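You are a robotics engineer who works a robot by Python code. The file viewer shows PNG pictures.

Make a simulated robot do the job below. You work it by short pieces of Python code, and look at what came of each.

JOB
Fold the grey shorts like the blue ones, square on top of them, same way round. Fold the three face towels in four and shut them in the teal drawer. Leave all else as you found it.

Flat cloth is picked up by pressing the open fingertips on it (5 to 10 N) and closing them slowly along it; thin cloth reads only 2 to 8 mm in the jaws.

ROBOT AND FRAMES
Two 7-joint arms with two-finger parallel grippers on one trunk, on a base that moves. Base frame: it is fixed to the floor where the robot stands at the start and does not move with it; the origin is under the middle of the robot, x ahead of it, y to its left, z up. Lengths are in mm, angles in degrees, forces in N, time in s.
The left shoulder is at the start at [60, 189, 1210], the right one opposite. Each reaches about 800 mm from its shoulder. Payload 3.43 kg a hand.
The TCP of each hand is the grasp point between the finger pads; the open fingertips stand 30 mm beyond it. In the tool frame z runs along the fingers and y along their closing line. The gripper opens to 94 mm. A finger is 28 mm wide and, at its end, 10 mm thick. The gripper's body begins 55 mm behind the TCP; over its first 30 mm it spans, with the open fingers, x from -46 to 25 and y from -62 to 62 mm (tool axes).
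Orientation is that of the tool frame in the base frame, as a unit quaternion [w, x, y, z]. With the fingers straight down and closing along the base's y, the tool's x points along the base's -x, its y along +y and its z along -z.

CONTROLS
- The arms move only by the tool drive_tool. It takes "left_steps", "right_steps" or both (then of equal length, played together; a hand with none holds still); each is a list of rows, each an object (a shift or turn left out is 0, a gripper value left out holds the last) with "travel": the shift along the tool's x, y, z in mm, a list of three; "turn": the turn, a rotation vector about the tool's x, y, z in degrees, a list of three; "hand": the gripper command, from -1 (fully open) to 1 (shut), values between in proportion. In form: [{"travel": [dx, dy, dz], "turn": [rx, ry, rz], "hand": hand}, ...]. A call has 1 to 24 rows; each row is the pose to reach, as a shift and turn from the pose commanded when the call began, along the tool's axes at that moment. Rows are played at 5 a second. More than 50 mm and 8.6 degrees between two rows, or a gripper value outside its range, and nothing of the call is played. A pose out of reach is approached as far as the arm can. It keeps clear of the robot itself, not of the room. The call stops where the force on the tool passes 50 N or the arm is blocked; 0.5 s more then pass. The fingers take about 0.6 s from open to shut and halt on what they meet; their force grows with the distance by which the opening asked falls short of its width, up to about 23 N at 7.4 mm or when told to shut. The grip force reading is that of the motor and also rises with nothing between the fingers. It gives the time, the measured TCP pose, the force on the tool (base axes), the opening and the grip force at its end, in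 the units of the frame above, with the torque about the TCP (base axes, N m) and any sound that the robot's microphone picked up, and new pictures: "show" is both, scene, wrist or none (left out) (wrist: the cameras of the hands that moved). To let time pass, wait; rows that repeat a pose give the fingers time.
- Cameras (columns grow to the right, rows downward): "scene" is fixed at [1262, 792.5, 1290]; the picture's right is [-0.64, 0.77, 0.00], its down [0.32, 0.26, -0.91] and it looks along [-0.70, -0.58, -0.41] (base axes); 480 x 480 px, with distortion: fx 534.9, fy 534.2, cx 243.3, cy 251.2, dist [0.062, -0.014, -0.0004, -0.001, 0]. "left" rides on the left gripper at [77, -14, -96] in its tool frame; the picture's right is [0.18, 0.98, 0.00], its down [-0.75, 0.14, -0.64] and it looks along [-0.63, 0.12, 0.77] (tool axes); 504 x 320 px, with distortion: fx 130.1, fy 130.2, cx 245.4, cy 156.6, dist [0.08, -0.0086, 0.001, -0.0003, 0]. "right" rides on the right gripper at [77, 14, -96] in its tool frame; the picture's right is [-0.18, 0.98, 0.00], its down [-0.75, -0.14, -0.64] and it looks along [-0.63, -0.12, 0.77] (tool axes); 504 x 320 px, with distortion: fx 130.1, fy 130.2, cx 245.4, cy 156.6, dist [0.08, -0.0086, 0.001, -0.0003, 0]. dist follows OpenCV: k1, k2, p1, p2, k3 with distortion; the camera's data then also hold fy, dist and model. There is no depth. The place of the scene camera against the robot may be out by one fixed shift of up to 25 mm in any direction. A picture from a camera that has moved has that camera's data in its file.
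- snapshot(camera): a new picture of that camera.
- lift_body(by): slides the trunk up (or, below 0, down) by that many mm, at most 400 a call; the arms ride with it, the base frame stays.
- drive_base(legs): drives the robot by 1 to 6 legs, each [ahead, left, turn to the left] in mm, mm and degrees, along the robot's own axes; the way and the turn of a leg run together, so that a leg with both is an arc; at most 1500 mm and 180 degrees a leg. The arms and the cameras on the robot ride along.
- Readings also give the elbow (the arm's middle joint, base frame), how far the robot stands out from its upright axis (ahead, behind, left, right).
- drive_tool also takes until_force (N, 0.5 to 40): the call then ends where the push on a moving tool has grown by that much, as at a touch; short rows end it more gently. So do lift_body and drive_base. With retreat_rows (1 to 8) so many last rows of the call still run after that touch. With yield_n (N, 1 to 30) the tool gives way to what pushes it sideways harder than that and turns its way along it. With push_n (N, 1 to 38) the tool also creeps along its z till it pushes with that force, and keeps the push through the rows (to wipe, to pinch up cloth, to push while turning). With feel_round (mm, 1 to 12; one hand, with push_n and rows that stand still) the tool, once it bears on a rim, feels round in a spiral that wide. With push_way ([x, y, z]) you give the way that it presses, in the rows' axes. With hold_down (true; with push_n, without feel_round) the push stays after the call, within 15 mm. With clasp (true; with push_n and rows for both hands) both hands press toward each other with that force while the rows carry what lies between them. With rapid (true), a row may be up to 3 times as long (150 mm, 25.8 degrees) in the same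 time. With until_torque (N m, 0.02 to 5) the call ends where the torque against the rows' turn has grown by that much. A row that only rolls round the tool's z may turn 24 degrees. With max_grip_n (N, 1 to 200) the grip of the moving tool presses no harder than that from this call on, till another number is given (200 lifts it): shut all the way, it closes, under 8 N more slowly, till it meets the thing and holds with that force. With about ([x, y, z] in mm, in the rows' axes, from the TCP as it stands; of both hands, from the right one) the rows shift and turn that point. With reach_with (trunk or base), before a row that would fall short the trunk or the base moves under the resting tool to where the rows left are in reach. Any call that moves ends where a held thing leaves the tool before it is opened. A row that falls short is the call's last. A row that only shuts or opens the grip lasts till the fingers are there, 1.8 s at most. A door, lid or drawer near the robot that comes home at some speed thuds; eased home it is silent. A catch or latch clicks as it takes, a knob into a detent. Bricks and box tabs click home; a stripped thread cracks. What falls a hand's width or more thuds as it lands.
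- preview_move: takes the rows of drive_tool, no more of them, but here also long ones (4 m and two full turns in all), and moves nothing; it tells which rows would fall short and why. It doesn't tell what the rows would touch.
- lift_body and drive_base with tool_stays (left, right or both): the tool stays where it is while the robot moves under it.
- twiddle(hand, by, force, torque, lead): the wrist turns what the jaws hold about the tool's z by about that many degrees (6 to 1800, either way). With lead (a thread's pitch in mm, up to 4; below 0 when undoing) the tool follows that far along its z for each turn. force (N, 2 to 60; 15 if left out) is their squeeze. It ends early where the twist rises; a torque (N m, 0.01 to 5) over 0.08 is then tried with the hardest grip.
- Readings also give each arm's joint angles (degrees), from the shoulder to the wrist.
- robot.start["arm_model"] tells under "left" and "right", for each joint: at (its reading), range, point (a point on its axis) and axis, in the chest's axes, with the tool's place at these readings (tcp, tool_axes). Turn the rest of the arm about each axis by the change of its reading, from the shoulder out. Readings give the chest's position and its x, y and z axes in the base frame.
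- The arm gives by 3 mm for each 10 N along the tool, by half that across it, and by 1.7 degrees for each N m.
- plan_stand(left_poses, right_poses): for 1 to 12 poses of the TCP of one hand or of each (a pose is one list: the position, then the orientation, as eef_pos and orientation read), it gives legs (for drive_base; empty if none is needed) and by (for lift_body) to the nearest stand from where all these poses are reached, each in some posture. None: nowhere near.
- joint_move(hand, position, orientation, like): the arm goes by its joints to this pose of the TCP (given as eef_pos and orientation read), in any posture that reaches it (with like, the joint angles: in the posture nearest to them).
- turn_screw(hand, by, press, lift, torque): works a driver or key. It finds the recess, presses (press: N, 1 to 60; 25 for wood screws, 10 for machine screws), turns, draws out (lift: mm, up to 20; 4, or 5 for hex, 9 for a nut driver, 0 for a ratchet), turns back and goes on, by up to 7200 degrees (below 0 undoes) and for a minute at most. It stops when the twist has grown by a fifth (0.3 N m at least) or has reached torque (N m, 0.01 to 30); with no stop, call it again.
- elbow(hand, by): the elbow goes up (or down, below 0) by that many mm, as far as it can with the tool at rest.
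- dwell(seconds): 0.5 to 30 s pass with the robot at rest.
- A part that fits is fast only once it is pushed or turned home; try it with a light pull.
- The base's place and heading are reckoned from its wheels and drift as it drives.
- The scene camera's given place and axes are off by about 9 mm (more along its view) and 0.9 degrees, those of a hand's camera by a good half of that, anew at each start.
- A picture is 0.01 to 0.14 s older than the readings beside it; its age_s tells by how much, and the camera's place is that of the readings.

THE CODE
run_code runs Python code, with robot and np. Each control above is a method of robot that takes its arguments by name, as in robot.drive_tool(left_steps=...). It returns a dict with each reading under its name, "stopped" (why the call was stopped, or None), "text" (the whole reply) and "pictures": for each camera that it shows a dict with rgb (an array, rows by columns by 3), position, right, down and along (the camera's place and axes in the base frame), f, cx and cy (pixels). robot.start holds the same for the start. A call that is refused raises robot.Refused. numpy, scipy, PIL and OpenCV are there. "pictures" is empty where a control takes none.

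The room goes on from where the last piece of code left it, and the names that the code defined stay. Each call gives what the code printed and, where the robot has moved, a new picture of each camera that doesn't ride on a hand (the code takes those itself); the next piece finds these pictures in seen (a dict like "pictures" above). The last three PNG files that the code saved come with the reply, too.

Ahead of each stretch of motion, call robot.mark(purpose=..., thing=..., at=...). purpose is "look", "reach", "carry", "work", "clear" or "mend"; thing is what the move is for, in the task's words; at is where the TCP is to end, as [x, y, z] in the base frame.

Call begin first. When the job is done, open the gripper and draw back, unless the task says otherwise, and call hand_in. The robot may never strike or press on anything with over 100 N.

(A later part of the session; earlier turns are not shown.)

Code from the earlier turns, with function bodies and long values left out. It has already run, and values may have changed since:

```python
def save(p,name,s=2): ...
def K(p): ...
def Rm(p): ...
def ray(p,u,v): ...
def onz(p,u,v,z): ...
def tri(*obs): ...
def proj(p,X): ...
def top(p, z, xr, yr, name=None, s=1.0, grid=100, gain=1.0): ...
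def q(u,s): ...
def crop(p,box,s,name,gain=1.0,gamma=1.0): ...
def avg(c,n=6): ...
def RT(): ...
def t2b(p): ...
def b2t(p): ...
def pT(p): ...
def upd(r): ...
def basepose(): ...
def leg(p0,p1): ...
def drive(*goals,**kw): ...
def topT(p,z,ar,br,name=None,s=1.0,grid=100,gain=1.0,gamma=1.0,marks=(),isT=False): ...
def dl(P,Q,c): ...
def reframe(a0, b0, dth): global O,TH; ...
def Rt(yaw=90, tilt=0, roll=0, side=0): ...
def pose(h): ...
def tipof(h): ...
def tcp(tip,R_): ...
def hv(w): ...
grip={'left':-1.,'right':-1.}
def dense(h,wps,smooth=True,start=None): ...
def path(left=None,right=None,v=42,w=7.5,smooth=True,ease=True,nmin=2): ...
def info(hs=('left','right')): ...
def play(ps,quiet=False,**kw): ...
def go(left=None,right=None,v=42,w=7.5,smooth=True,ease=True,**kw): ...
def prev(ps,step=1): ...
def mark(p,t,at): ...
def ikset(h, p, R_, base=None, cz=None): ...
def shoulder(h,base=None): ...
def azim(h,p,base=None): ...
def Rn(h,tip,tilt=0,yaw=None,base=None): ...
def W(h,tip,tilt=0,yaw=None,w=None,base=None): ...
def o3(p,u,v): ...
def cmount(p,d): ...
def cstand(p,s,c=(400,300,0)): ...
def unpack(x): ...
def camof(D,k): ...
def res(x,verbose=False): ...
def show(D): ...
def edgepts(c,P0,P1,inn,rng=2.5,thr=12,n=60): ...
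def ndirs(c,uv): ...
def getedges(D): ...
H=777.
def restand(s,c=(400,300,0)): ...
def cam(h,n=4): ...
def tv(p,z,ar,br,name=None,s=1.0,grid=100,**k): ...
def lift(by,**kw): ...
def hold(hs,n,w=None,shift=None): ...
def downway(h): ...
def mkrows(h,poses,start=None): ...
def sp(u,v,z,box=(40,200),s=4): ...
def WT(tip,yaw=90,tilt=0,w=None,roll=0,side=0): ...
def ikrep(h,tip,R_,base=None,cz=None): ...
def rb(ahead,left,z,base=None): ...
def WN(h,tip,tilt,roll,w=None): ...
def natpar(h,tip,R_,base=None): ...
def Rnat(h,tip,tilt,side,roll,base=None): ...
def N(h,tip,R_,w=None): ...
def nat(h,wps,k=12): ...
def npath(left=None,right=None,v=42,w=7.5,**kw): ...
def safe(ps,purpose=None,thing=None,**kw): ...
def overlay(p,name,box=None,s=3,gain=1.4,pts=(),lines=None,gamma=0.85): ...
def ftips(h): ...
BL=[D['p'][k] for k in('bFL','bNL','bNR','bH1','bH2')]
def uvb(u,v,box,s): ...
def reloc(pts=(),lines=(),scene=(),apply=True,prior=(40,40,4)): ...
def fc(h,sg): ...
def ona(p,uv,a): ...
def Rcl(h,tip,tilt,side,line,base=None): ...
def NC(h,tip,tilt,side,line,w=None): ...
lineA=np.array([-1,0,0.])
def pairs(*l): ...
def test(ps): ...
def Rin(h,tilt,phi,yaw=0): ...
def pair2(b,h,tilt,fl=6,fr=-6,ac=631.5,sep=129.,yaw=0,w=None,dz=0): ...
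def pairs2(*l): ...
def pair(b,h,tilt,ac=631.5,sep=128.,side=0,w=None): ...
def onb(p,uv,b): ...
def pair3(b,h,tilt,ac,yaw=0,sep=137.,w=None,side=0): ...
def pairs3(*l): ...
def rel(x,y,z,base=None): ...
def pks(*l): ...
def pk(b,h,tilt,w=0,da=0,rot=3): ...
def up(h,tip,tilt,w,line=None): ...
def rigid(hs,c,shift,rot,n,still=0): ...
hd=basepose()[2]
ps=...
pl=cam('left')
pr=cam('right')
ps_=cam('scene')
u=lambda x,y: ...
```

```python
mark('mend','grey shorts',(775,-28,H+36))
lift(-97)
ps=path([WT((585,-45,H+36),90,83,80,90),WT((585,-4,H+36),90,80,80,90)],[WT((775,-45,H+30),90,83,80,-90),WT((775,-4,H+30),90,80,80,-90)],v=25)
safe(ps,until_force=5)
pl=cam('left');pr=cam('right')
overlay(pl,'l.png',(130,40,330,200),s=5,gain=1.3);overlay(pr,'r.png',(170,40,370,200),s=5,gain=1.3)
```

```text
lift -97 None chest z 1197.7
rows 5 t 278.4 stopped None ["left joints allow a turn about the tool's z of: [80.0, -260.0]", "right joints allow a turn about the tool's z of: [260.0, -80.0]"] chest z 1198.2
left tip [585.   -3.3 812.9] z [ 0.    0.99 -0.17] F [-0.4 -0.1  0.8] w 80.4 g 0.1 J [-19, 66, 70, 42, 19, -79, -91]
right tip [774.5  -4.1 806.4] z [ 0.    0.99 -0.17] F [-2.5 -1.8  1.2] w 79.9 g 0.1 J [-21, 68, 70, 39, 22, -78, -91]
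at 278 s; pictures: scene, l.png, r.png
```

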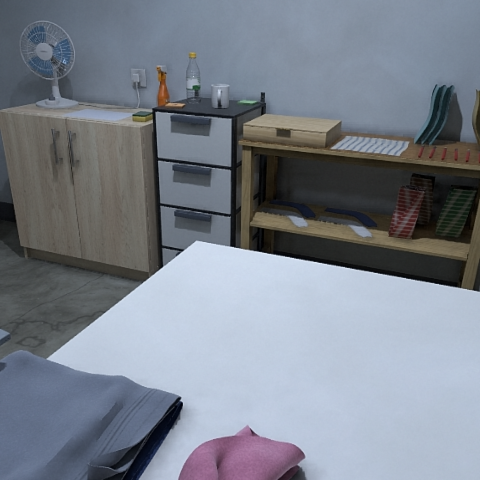

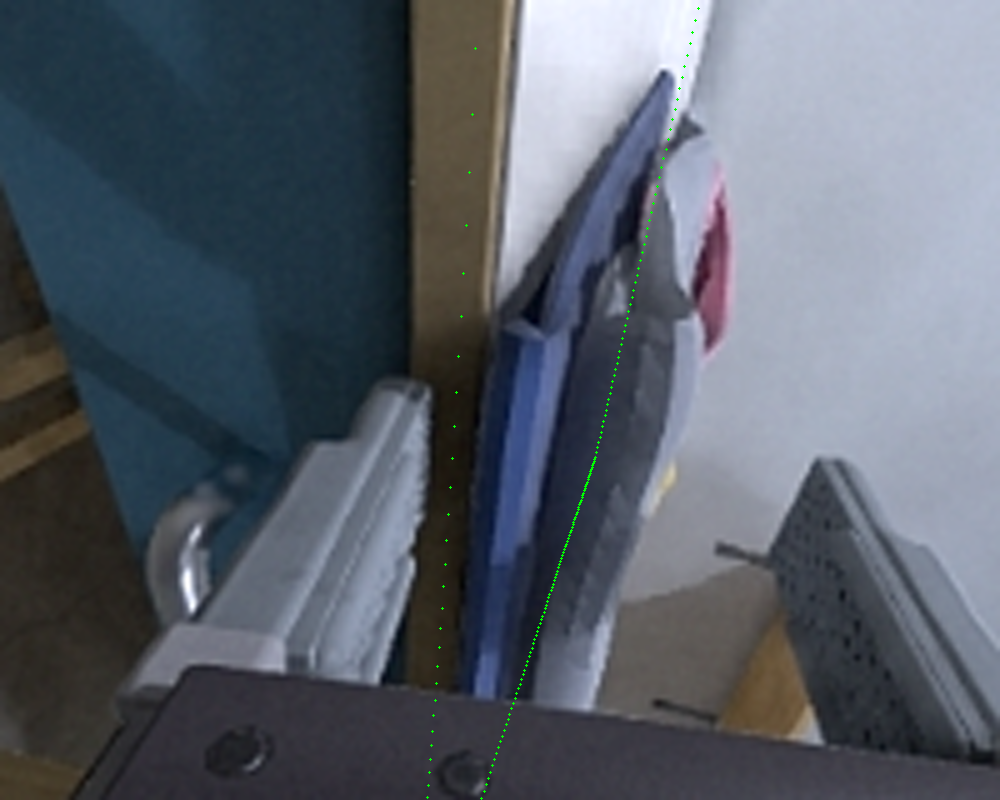

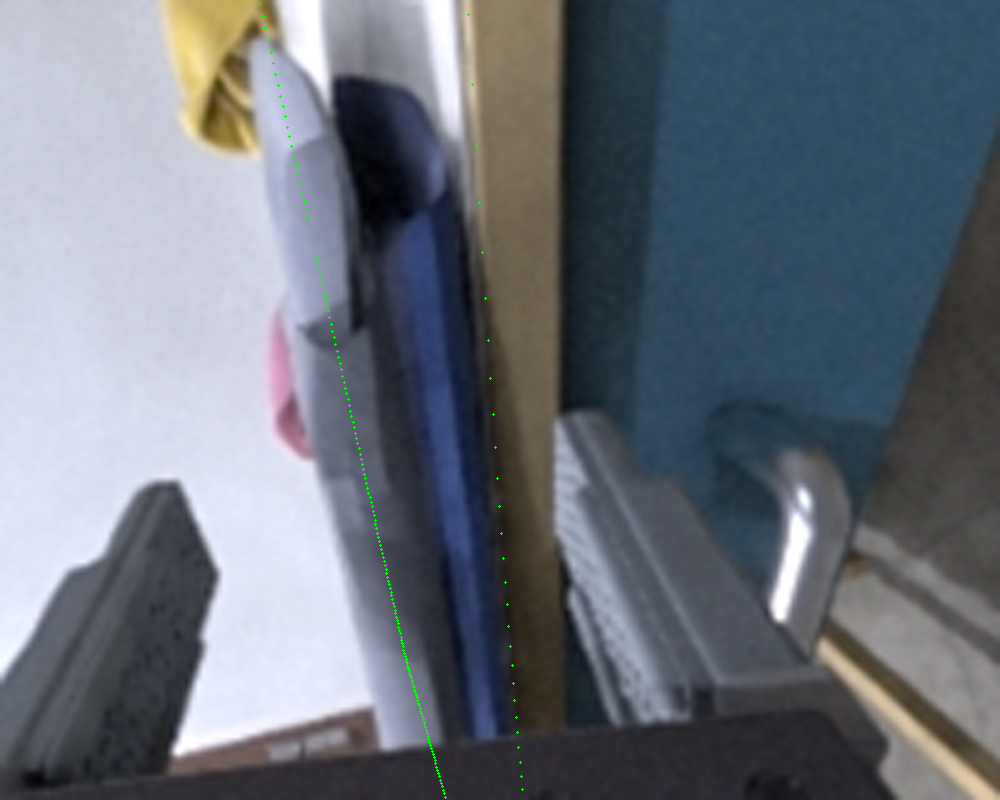

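```python
def wayT(h,v): return [float(x) for x in pose(h)[1].inv().apply(v)]
print(wayT('left',[0,1,0]),wayT('right',[0,1,0]))
r=play(hold(('left','right'),6,shift={'left':(0,0,5),'right':(0,0,5)}),push_n=3)
pl=cam('left');pr=cam('right')
overlay(pl,'l.png',(130,40,330,200),s=5,gain=1.3);overlay(pr,'r.png',(170,40,370,200),s=5,gain=1.3)
```

```text
[0.001340640239815543, 0.17010446214637018, 0.9854251238128858] [-0.0006818143884078871, -0.17237525915312735, 0.9850311188795166]
rows 6 t 280.0 stopped None ["left joints allow a turn about the tool's z of: [80.0, -260.0]", "right joints allow a turn about the tool's z of: [260.0, -80.0]"] chest z 1198.2
left tip [585.3   1.4 816.8] z [-0.    0.99 -0.17] F [-0.2 -0.   0.7] w 80.4 g 0.1 J [-19, 66, 69, 43, 18, -78, -91]
right tip [774.6  -2.5 811.1] z [-0.    0.98 -0.18] F [-2.4 -1.6  1.1] w 79.9 g 0.0 J [-21, 67, 71, 40, 22, -77, -91]
at 280 s; pictures: scene, l.png, r.png
```

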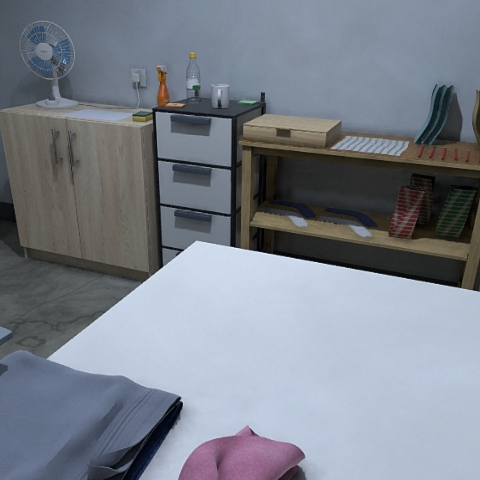

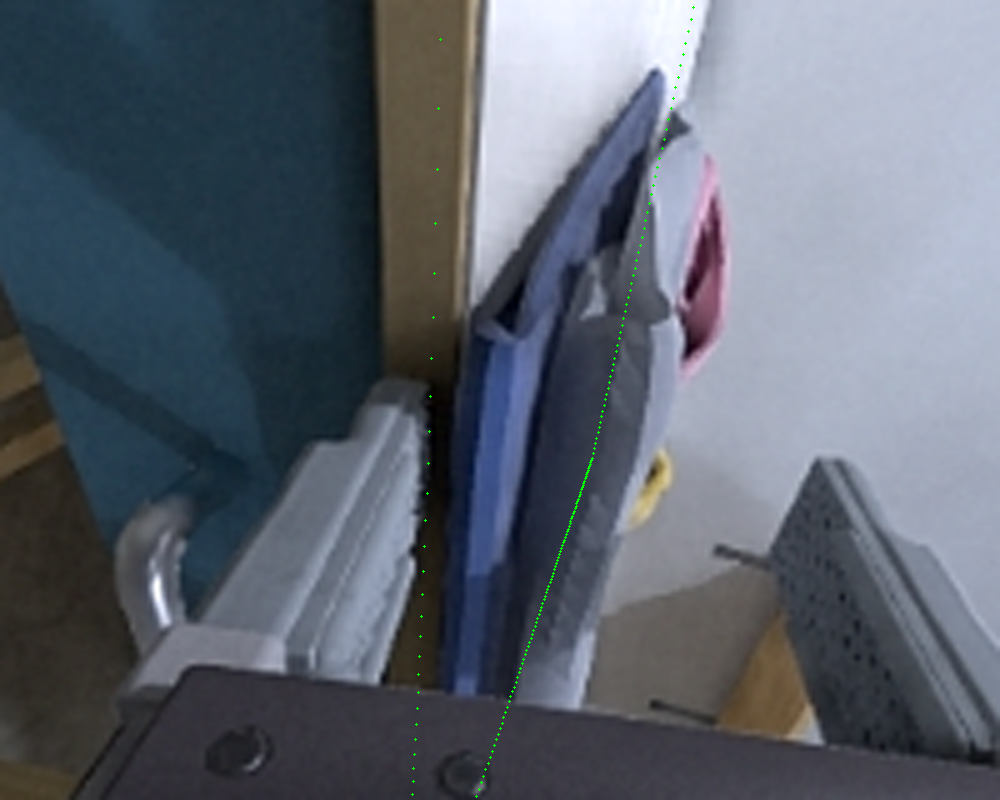

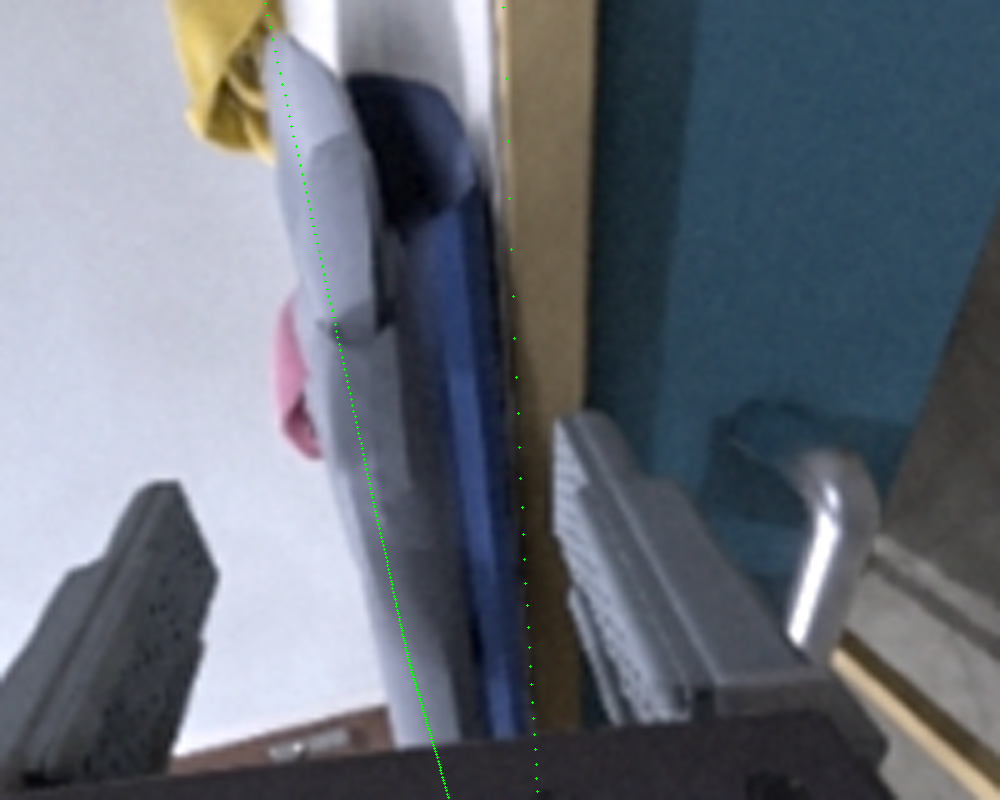

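```python
r=play(hold(('left','right'),8,shift={'left':(0,12,0),'right':(0,16,0)}),until_force=2.5)
pl=cam('left');pr=cam('right')
overlay(pl,'l.png',(130,40,330,200),s=5,gain=1.3);overlay(pr,'r.png',(170,40,370,200),s=5,gain=1.3)
```

```text
rows 8 t 281.9 stopped stopped in row 7 (left hand): the force on the tool changed by as much as was asked; the commanded pose now lies on the row's line, as far along as the tool got ["left joints allow a turn about the tool's z of: [80.0, -260.0]", "right joints allow a turn about the tool's z of: [260.0, -80.0]", "stopped in row 7 (left hand): the force on the tool changed by as much as was asked; the commanded pose now lies on the row's line, as far along as the tool got"] chest z 1198.2
left tip [586.    8.4 816.4] z [-0.    0.99 -0.17] F [-0.3 -0.3  0.5] w 80.4 g 0.0 J [-18, 66, 68, 42, 18, -77, -91]
right tip [774.8   7.3 811.3] z [ 0.    0.98 -0.18] F [-2.5 -1.8  1.3] w 79.9 g 0.0 J [-20, 67, 69, 39, 21, -76, -92]
at 282 s; pictures: scene, l.png, r.png
```

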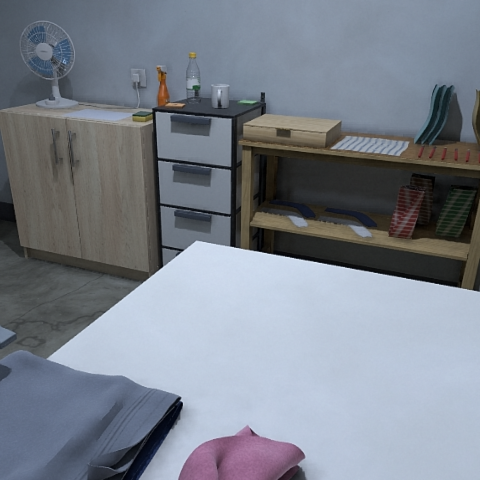

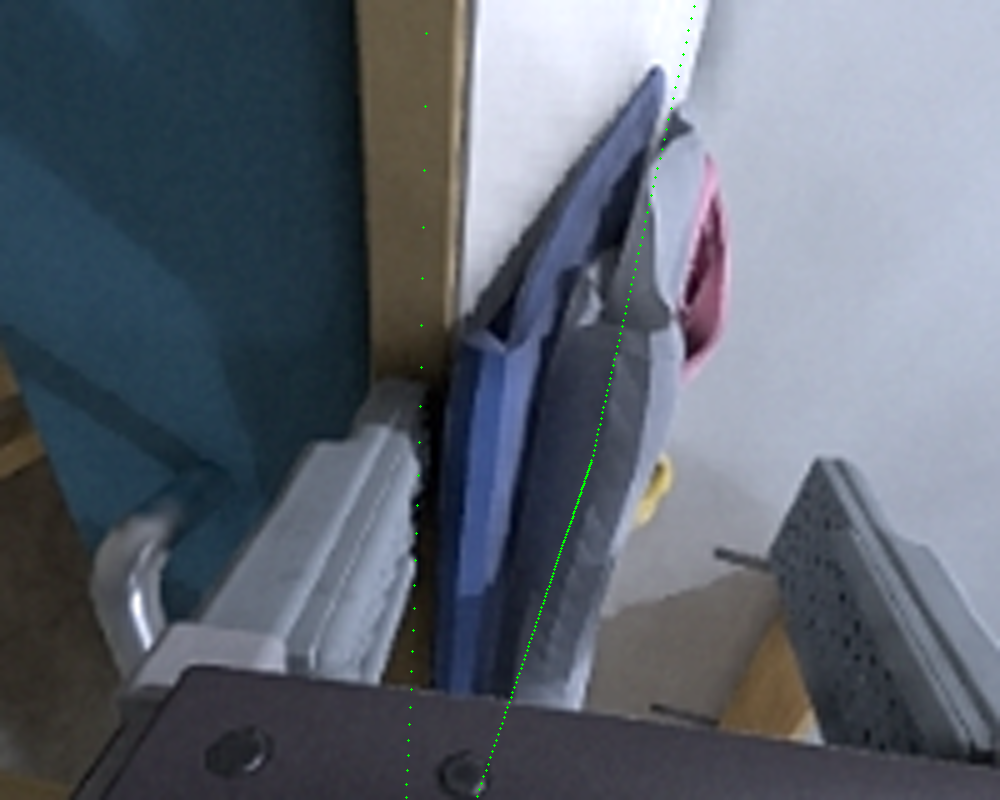

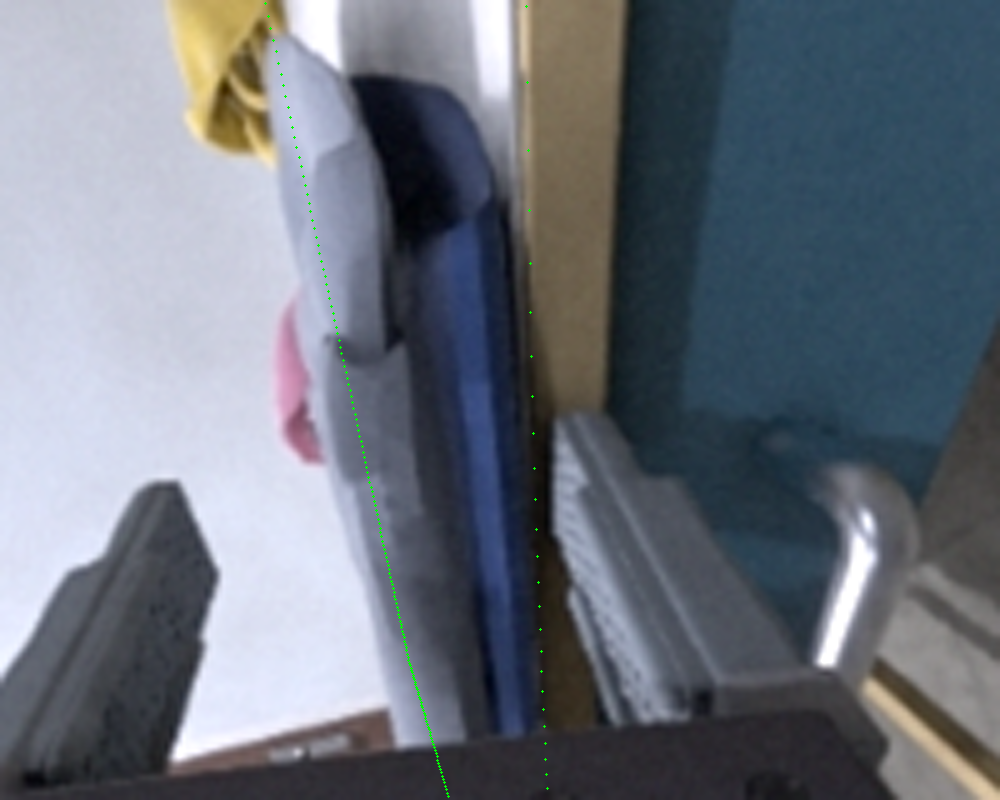

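```python
r=play(hold(('left','right'),5,shift={'left':(0,1.5,20),'right':(0,3,19)}))
pl=cam('left');pr=cam('right')
overlay(pl,'l.png',(130,40,330,200),s=5,gain=1.3);overlay(pr,'r.png',(170,40,370,200),s=5,gain=1.3)
```

```text
rows 5 t 283.2 stopped None ["left joints allow a turn about the tool's z of: [80.0, -260.0]", "right joints allow a turn about the tool's z of: [270.0, -80.0]"] chest z 1198.2
left tip [584.7  10.  837.2] z [-0.    0.99 -0.17] F [-0.2 -0.1 -1.2] w 80.9 g 0.4 J [-18, 60, 70, 46, 18, -77, -91]
right tip [775.2  10.  830. ] z [-0.    0.98 -0.18] F [-2.7 -1.2  0.4] w 80.0 g 0.3 J [-20, 62, 72, 42, 21, -76, -92]
at 283 s; pictures: scene, l.png, r.png
```

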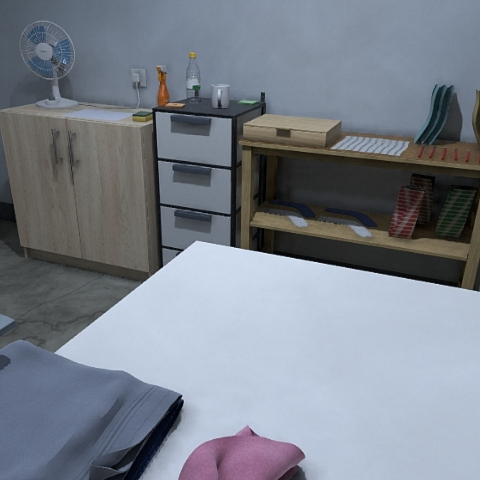

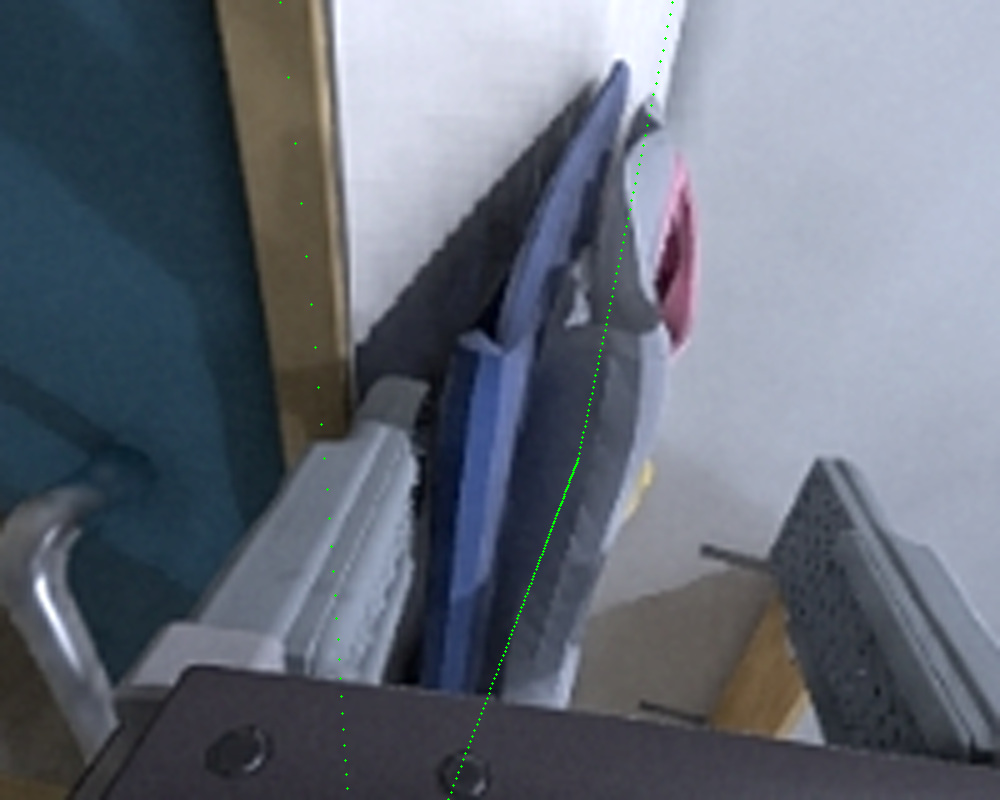

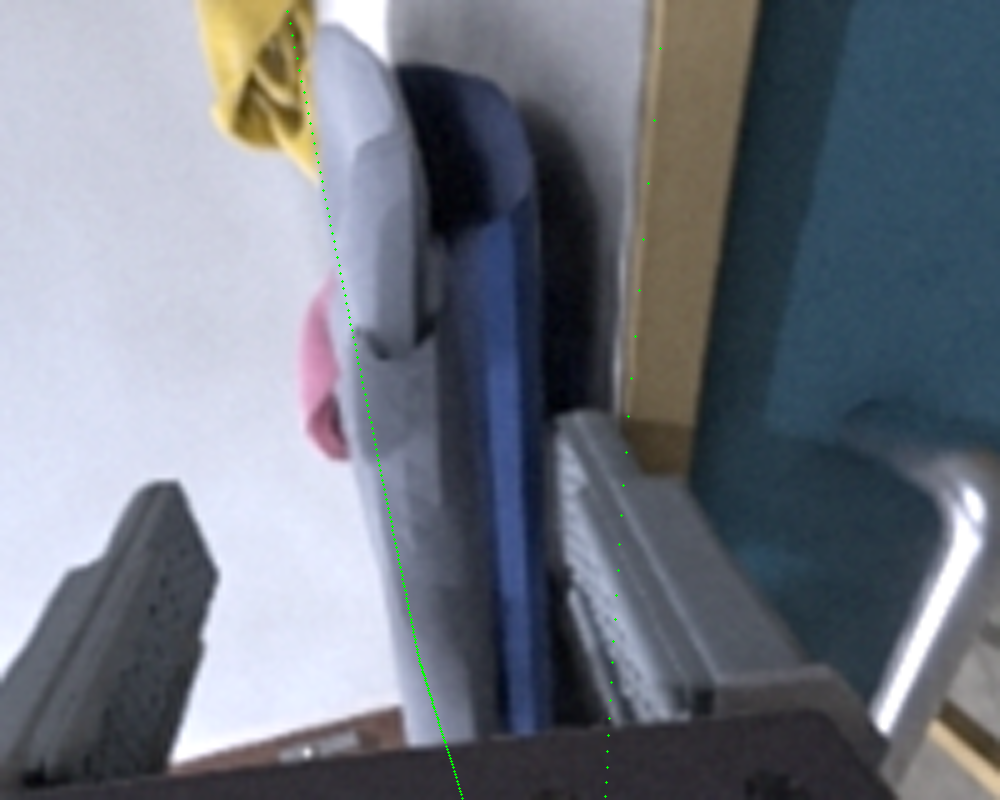

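```python
r=play(hold(('left','right'),6,shift={'left':(0,30,2),'right':(0,30,2)}),until_force=6)
pl=cam('left');pr=cam('right');ps_=cam('scene')
overlay(pl,'l.png',(130,40,330,200),s=5,gain=1.3);overlay(pr,'r.png',(170,40,370,200),s=5,gain=1.3);overlay(ps_,'s.png',(0,240,320,480),s=3.5,gain=1.4,pts=list(BL))
```

```text
rows 6 t 284.9 stopped None ["left joints allow a turn about the tool's z of: [80.0, -260.0]", "right joints allow a turn about the tool's z of: [270.0, -80.0]"] chest z 1198.2
left tip [584.3  40.  838.1] z [-0.    0.99 -0.17] F [-0.7 -0.7 -1.6] w 80.9 g 0.7 J [-16, 63, 66, 43, 16, -73, -93]
right tip [774.6  40.2 832.3] z [-0.    0.98 -0.17] F [-2.6 -2.5  0.7] w 80.1 g 0.4 J [-18, 64, 67, 40, 19, -72, -93]
at 285 s; pictures: scene, l.png, r.png, s.png
```

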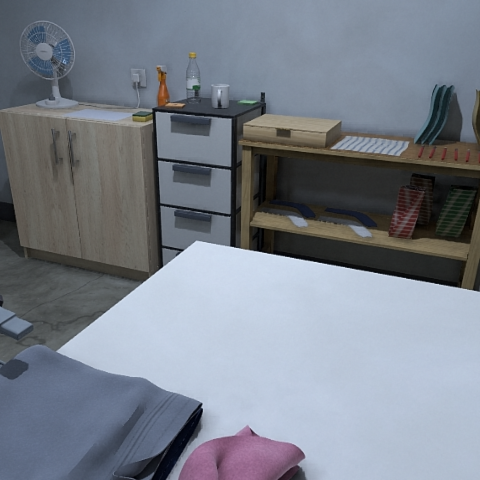

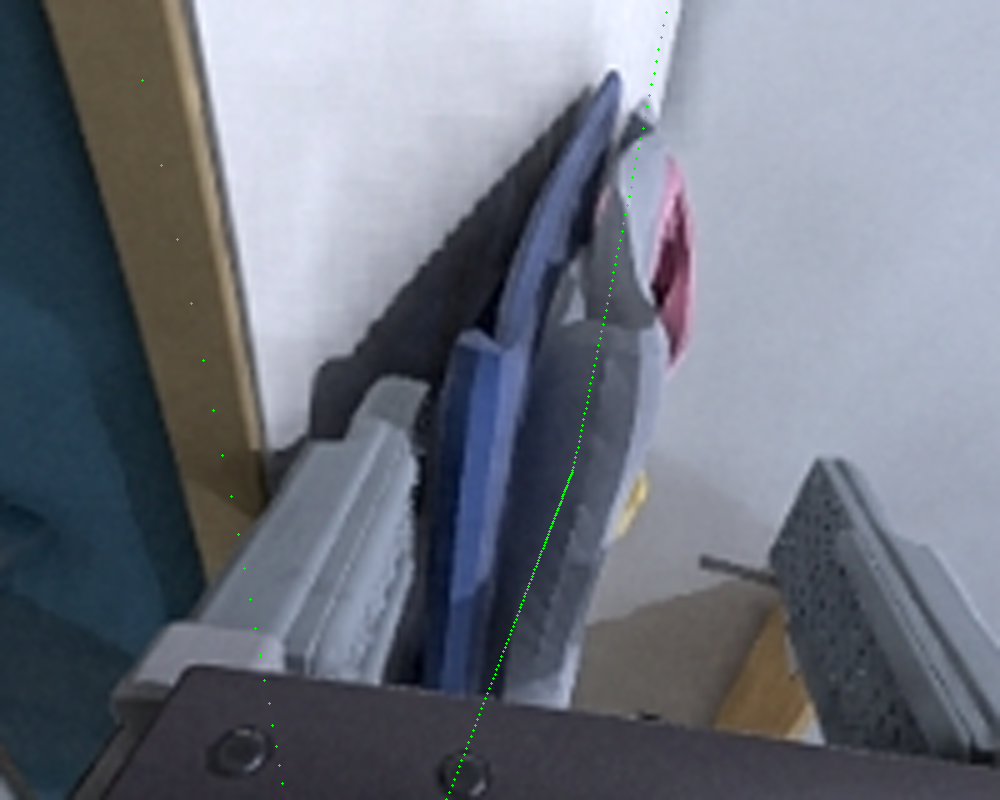

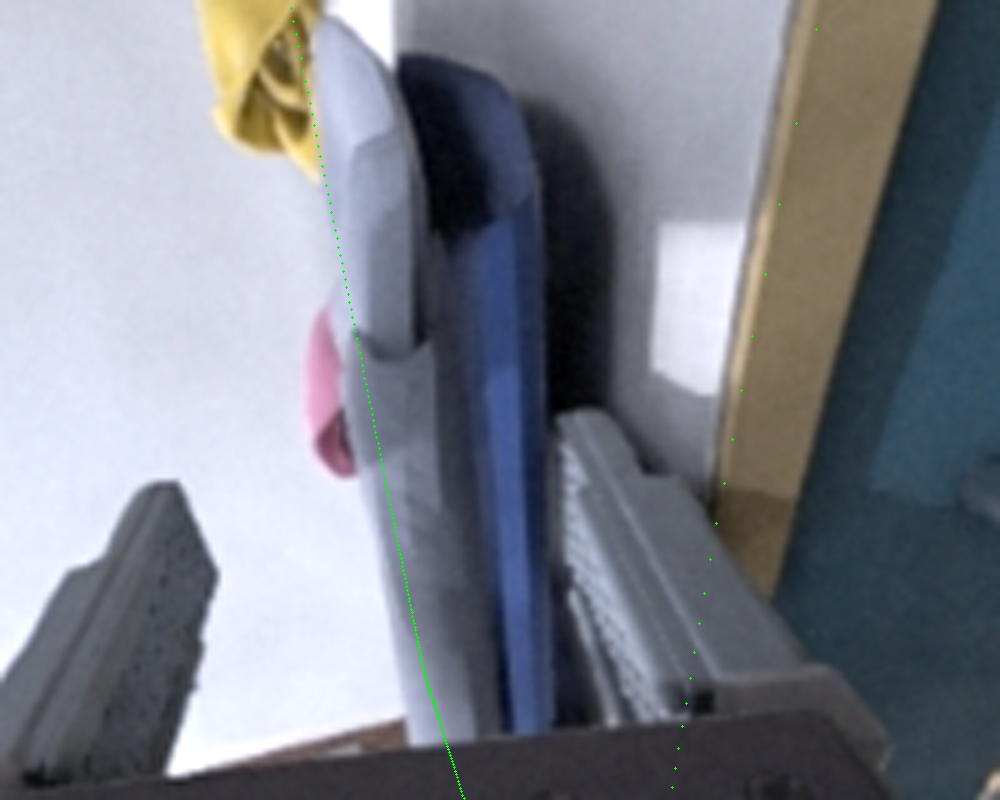

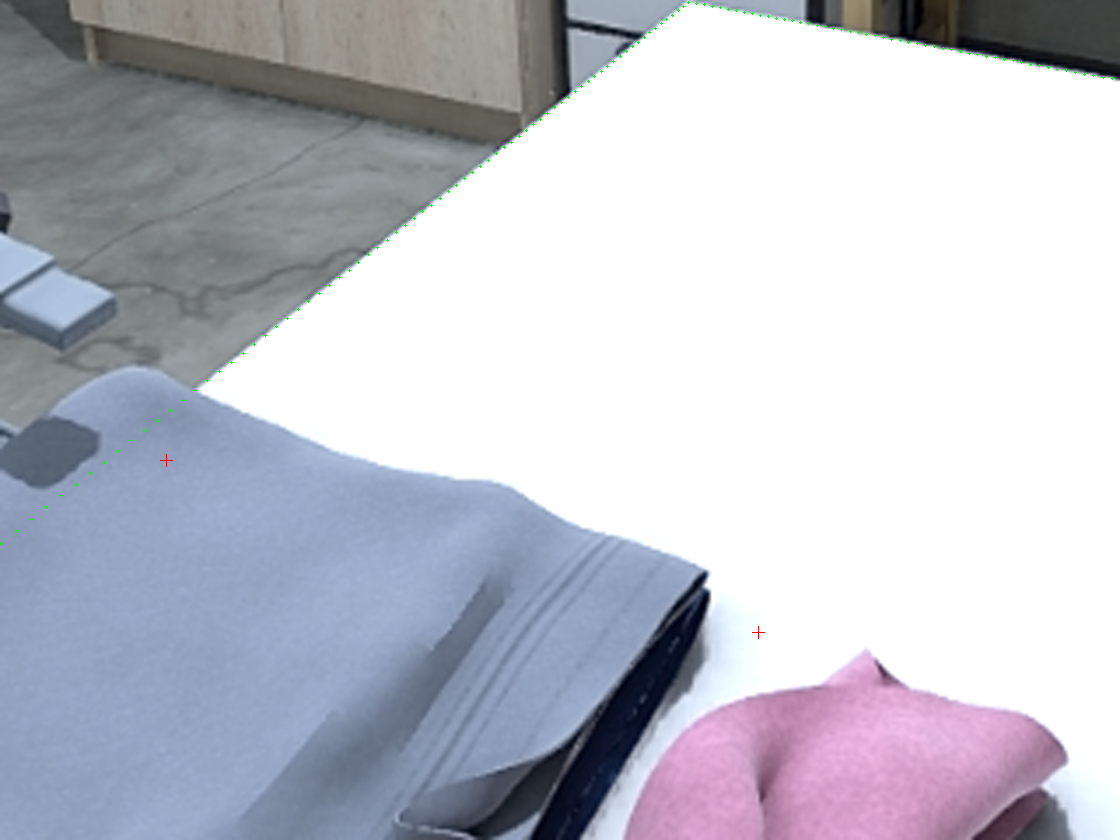

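```python
print(onz(ps_,710/3.5,592/3.5+240,791))
mark('mend','blue shorts',(777,22,H+60))
r=play(hold(('left','right'),5,shift={'left':(2,20,0),'right':(2,11,0)}),until_force=6)
ps_=cam('scene');print(onz(ps_,710/3.5,592/3.5+240,791));overlay(ps_,'s0.png',(0,240,320,480),s=3.5,gain=1.4,pts=list(BL))
mark('clear','grey shorts',(777,-45,H+60))
ps={}
for h in('left','right'):
    p,R_=pose(h); ps[h]=[(p+[0,-48,0],R_,grip[h]),(p+[0,-70,4],R_,grip[h])]
r=play(ps)
pl=cam('left');pr=cam('right');ps_=cam('scene')
overlay(pl,'l.png',(130,40,330,200),s=5,gain=1.3,pts=list(BL));overlay(pr,'r.png',(170,40,370,200),s=5,gain=1.3,pts=list(BL));overlay(ps_,'s.png',(0,240,320,480),s=3.5,gain=1.4,pts=list(BL))
```

```text
[539.72155914 280.42001231 791.        ]
rows 5 t 286.3 stopped None ["left joints allow a turn about the tool's z of: [80.0, -270.0]", "right joints allow a turn about the tool's z of: [270.0, -80.0]"] chest z 1198.2
left tip [586.8  60.3 838.6] z [ 0.    0.98 -0.17] F [-1.7 -1.3 -1.5] w 80.9 g 0.4 J [-16, 66, 62, 41, 16, -69, -94]
right tip [776.2  52.  832.6] z [-0.    0.98 -0.17] F [-2.3 -1.5  0.7] w 80.1 g 0.0 J [-17, 66, 65, 38, 19, -70, -94]
[539.72155914 280.42001231 791.        ]
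rows 2 t 287.2 stopped None ["left joints allow a turn about the tool's z of: [80.0, -260.0]", "right joints allow a turn about the tool's z of: [260.0, -80.0]"] chest z 1198.1
left tip [586.7  -9.  841.7] z [-0.    0.98 -0.17] F [-0.6 -0.8 -1.6] w 80.9 g 1.0 J [-20, 58, 73, 49, 19, -80, -90]
right tip [776.4 -18.3 835.9] z [-0.    0.98 -0.18] F [-2.1 -1.7  1.1] w 79.9 g 0.1 J [-22, 58, 76, 46, 22, -80, -90]
at 287 s; pictures: scene, l.png, r.png, s.png
```

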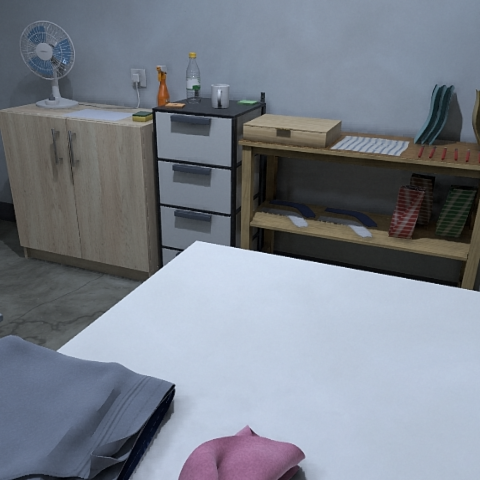

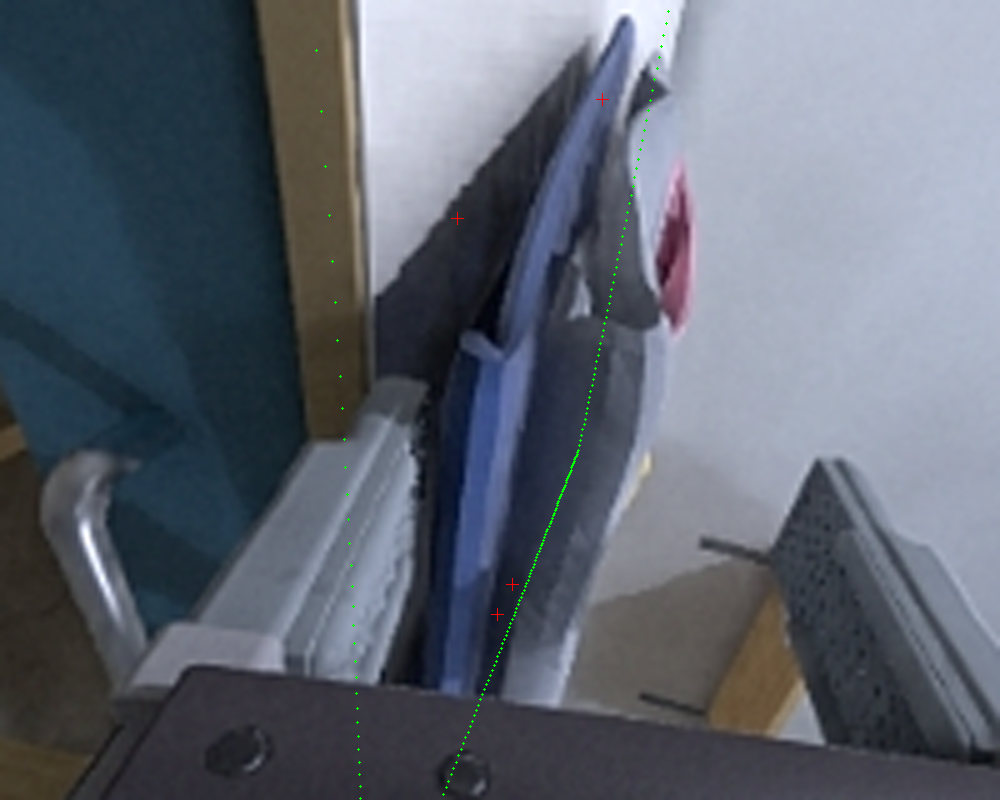

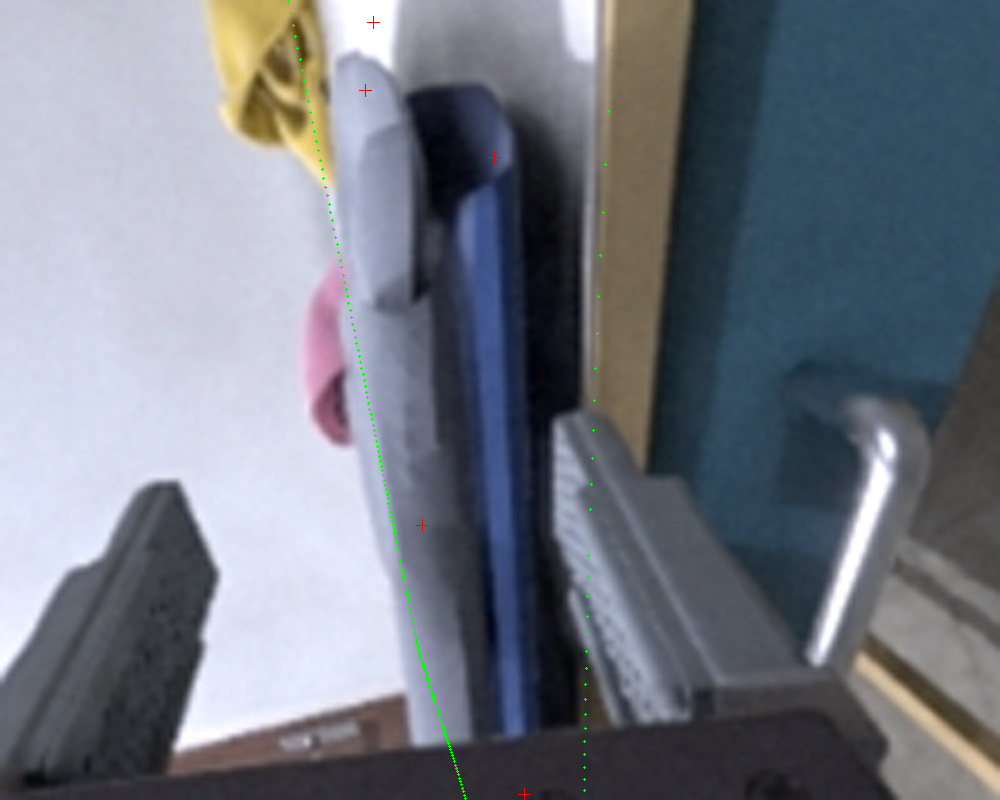

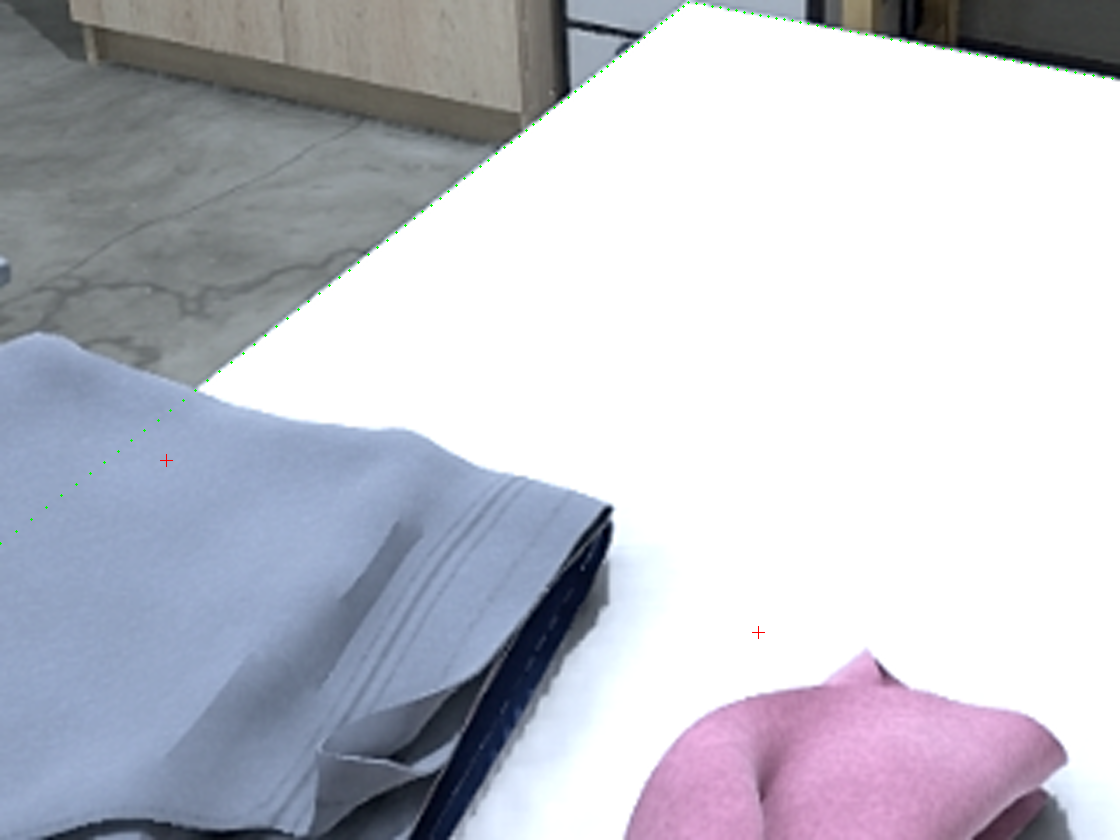

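```python
mark('mend','blue shorts',(776,-62,H+42))
ps={}
for h,db in(('left',-32),('right',-14)):
    p,R_=pose(h); ps[h]=[(p+[0,0,-12],R_,grip[h]),(p+[0,0,-25],R_,grip[h]),(p+[0,db*0.4,-32],R_,grip[h]),(p+[0,db,-32],R_,grip[h])]
r=play(ps)
pl=cam('left');pr=cam('right');ps_=cam('scene')
overlay(pl,'l.png',(130,20,330,200),s=5,gain=1.3,pts=list(BL));overlay(pr,'r.png',(170,20,370,200),s=5,gain=1.3,pts=list(BL));overlay(ps_,'s.png',(0,240,320,480),s=3.5,gain=1.4,pts=list(BL))
```

```text
rows 4 t 288.5 stopped None ["left joints allow a turn about the tool's z of: [80.0, -260.0]", "right joints allow a turn about the tool's z of: [260.0, -80.0]"] chest z 1198.2
left tip [587.6 -41.4 810.6] z [-0.    0.99 -0.17] F [-0.2 -0.   0.5] w 80.4 g 0.1 J [-22, 65, 73, 46, 22, -84, -89]
right tip [776.3 -32.9 804.8] z [-0.    0.98 -0.17] F [-2.6 -1.5  1.4] w 79.9 g 0.0 J [-23, 67, 73, 42, 24, -82, -89]
at 288 s; pictures: scene, l.png, r.png, s.png
```

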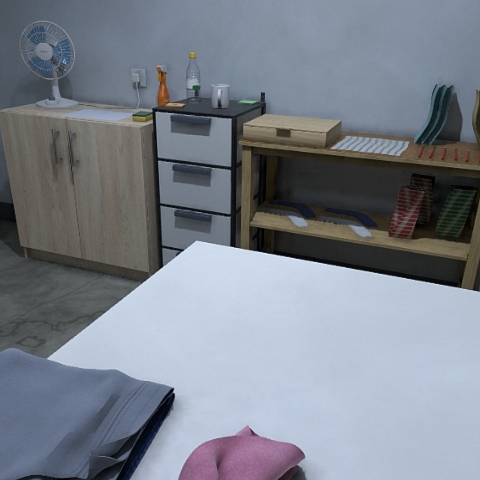

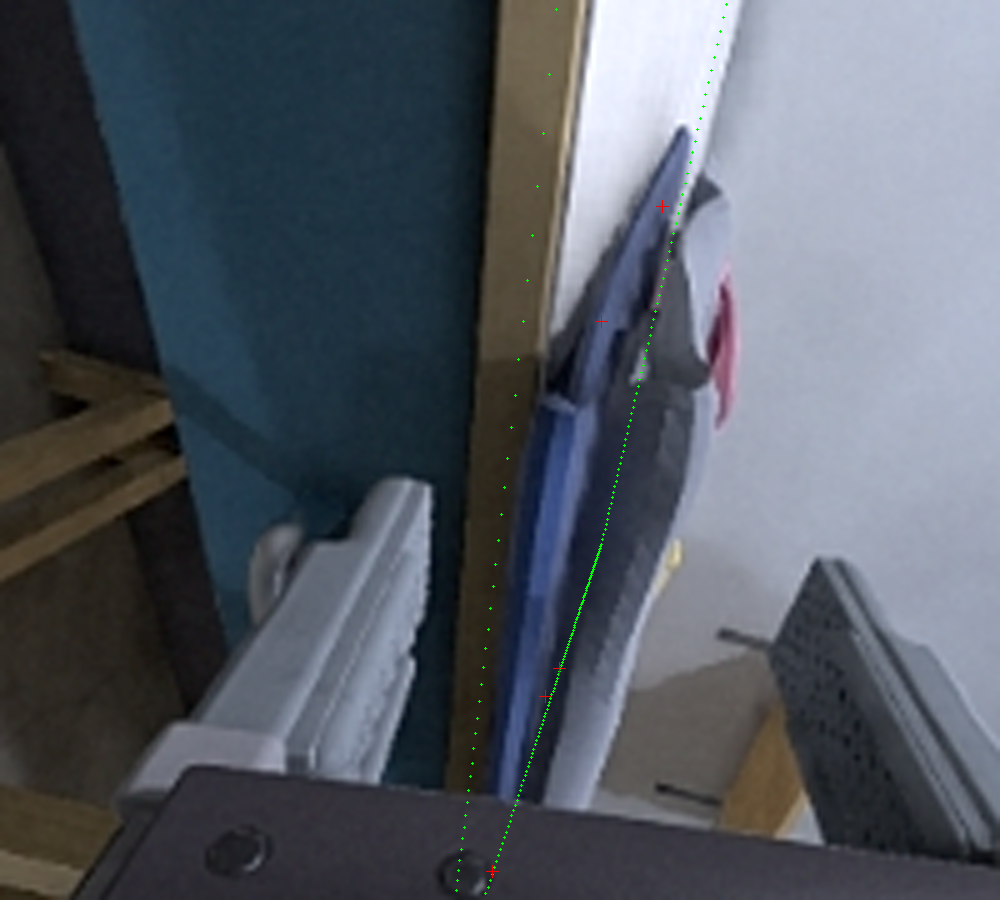

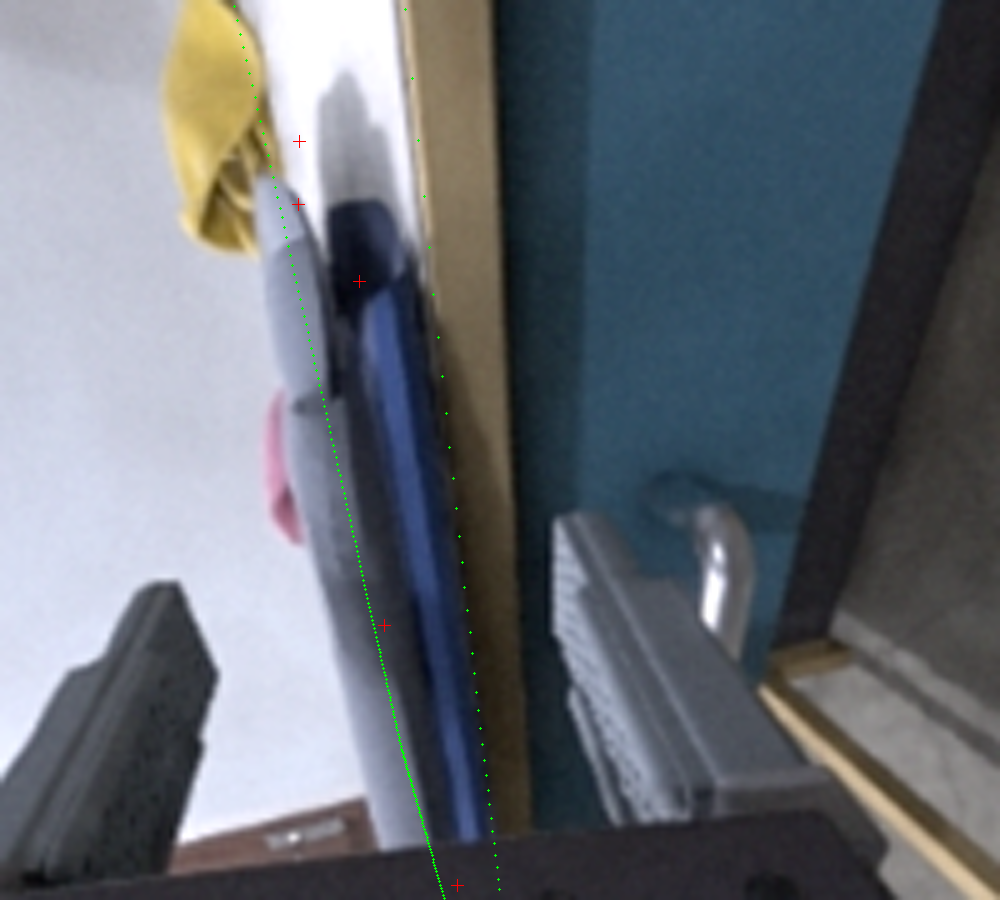

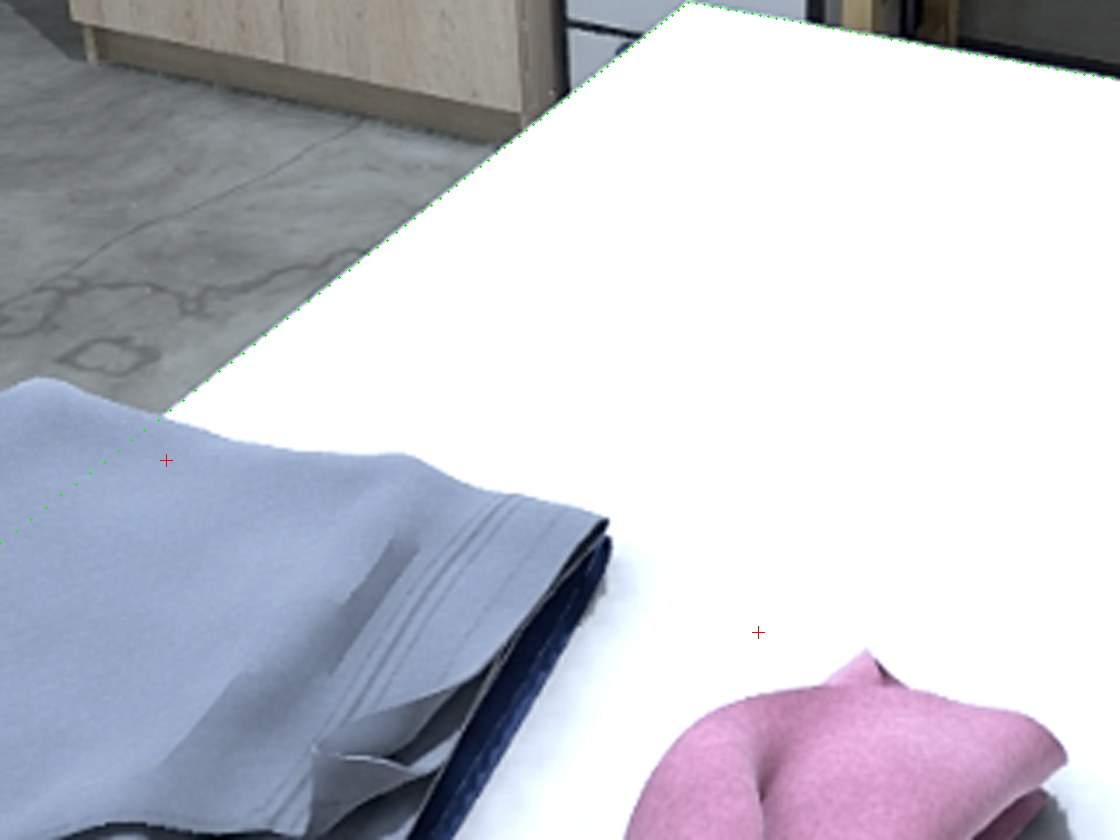

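```python
print(onz(ps_,610/3.5,538/3.5+240,791))
mark('mend','blue shorts',(780,8,H+60))
ps=path([WT((587,-40,832+6),90,80,80,90),WT((587,-15,838),90,80,80,90),WT((587,12,838),90,80,80,90),WT((589,36,838),90,80,80,90)],
        [WT((776,-30,832),90,80,80,-90),WT((776,-10,832),90,80,80,-90),WT((777,12,832),90,80,80,-90),WT((779,36,832),90,80,80,-90)],v=12,smooth=False)
r=play(ps)
pl=cam('left');pr=cam('right');ps_=cam('scene')
overlay(pl,'l.png',(130,20,330,200),s=5,gain=1.3,pts=list(BL));overlay(pr,'r.png',(170,20,370,200),s=5,gain=1.3,pts=list(BL));overlay(ps_,'s.png',(0,240,320,480),s=3.5,gain=1.4,pts=list(BL))
```

```text
[527.06177111 230.54462577 791.        ]
rows 10 t 290.9 stopped None ["left joints allow a turn about the tool's z of: [80.0, -260.0]", "right joints allow a turn about the tool's z of: [270.0, -80.0]"] chest z 1198.2
left tip [588.3  35.4 837.7] z [-0.    0.98 -0.18] F [-1.9 -1.1  1.1] w 80.4 g 0.0 J [-17, 63, 66, 44, 17, -73, -92]
right tip [779.2  36.1 831.4] z [-0.    0.98 -0.17] F [-2.2 -2.3  1.7] w 79.9 g 0.1 J [-18, 64, 67, 41, 19, -73, -93]
at 291 s; pictures: scene, l.png, r.png, s.png
```

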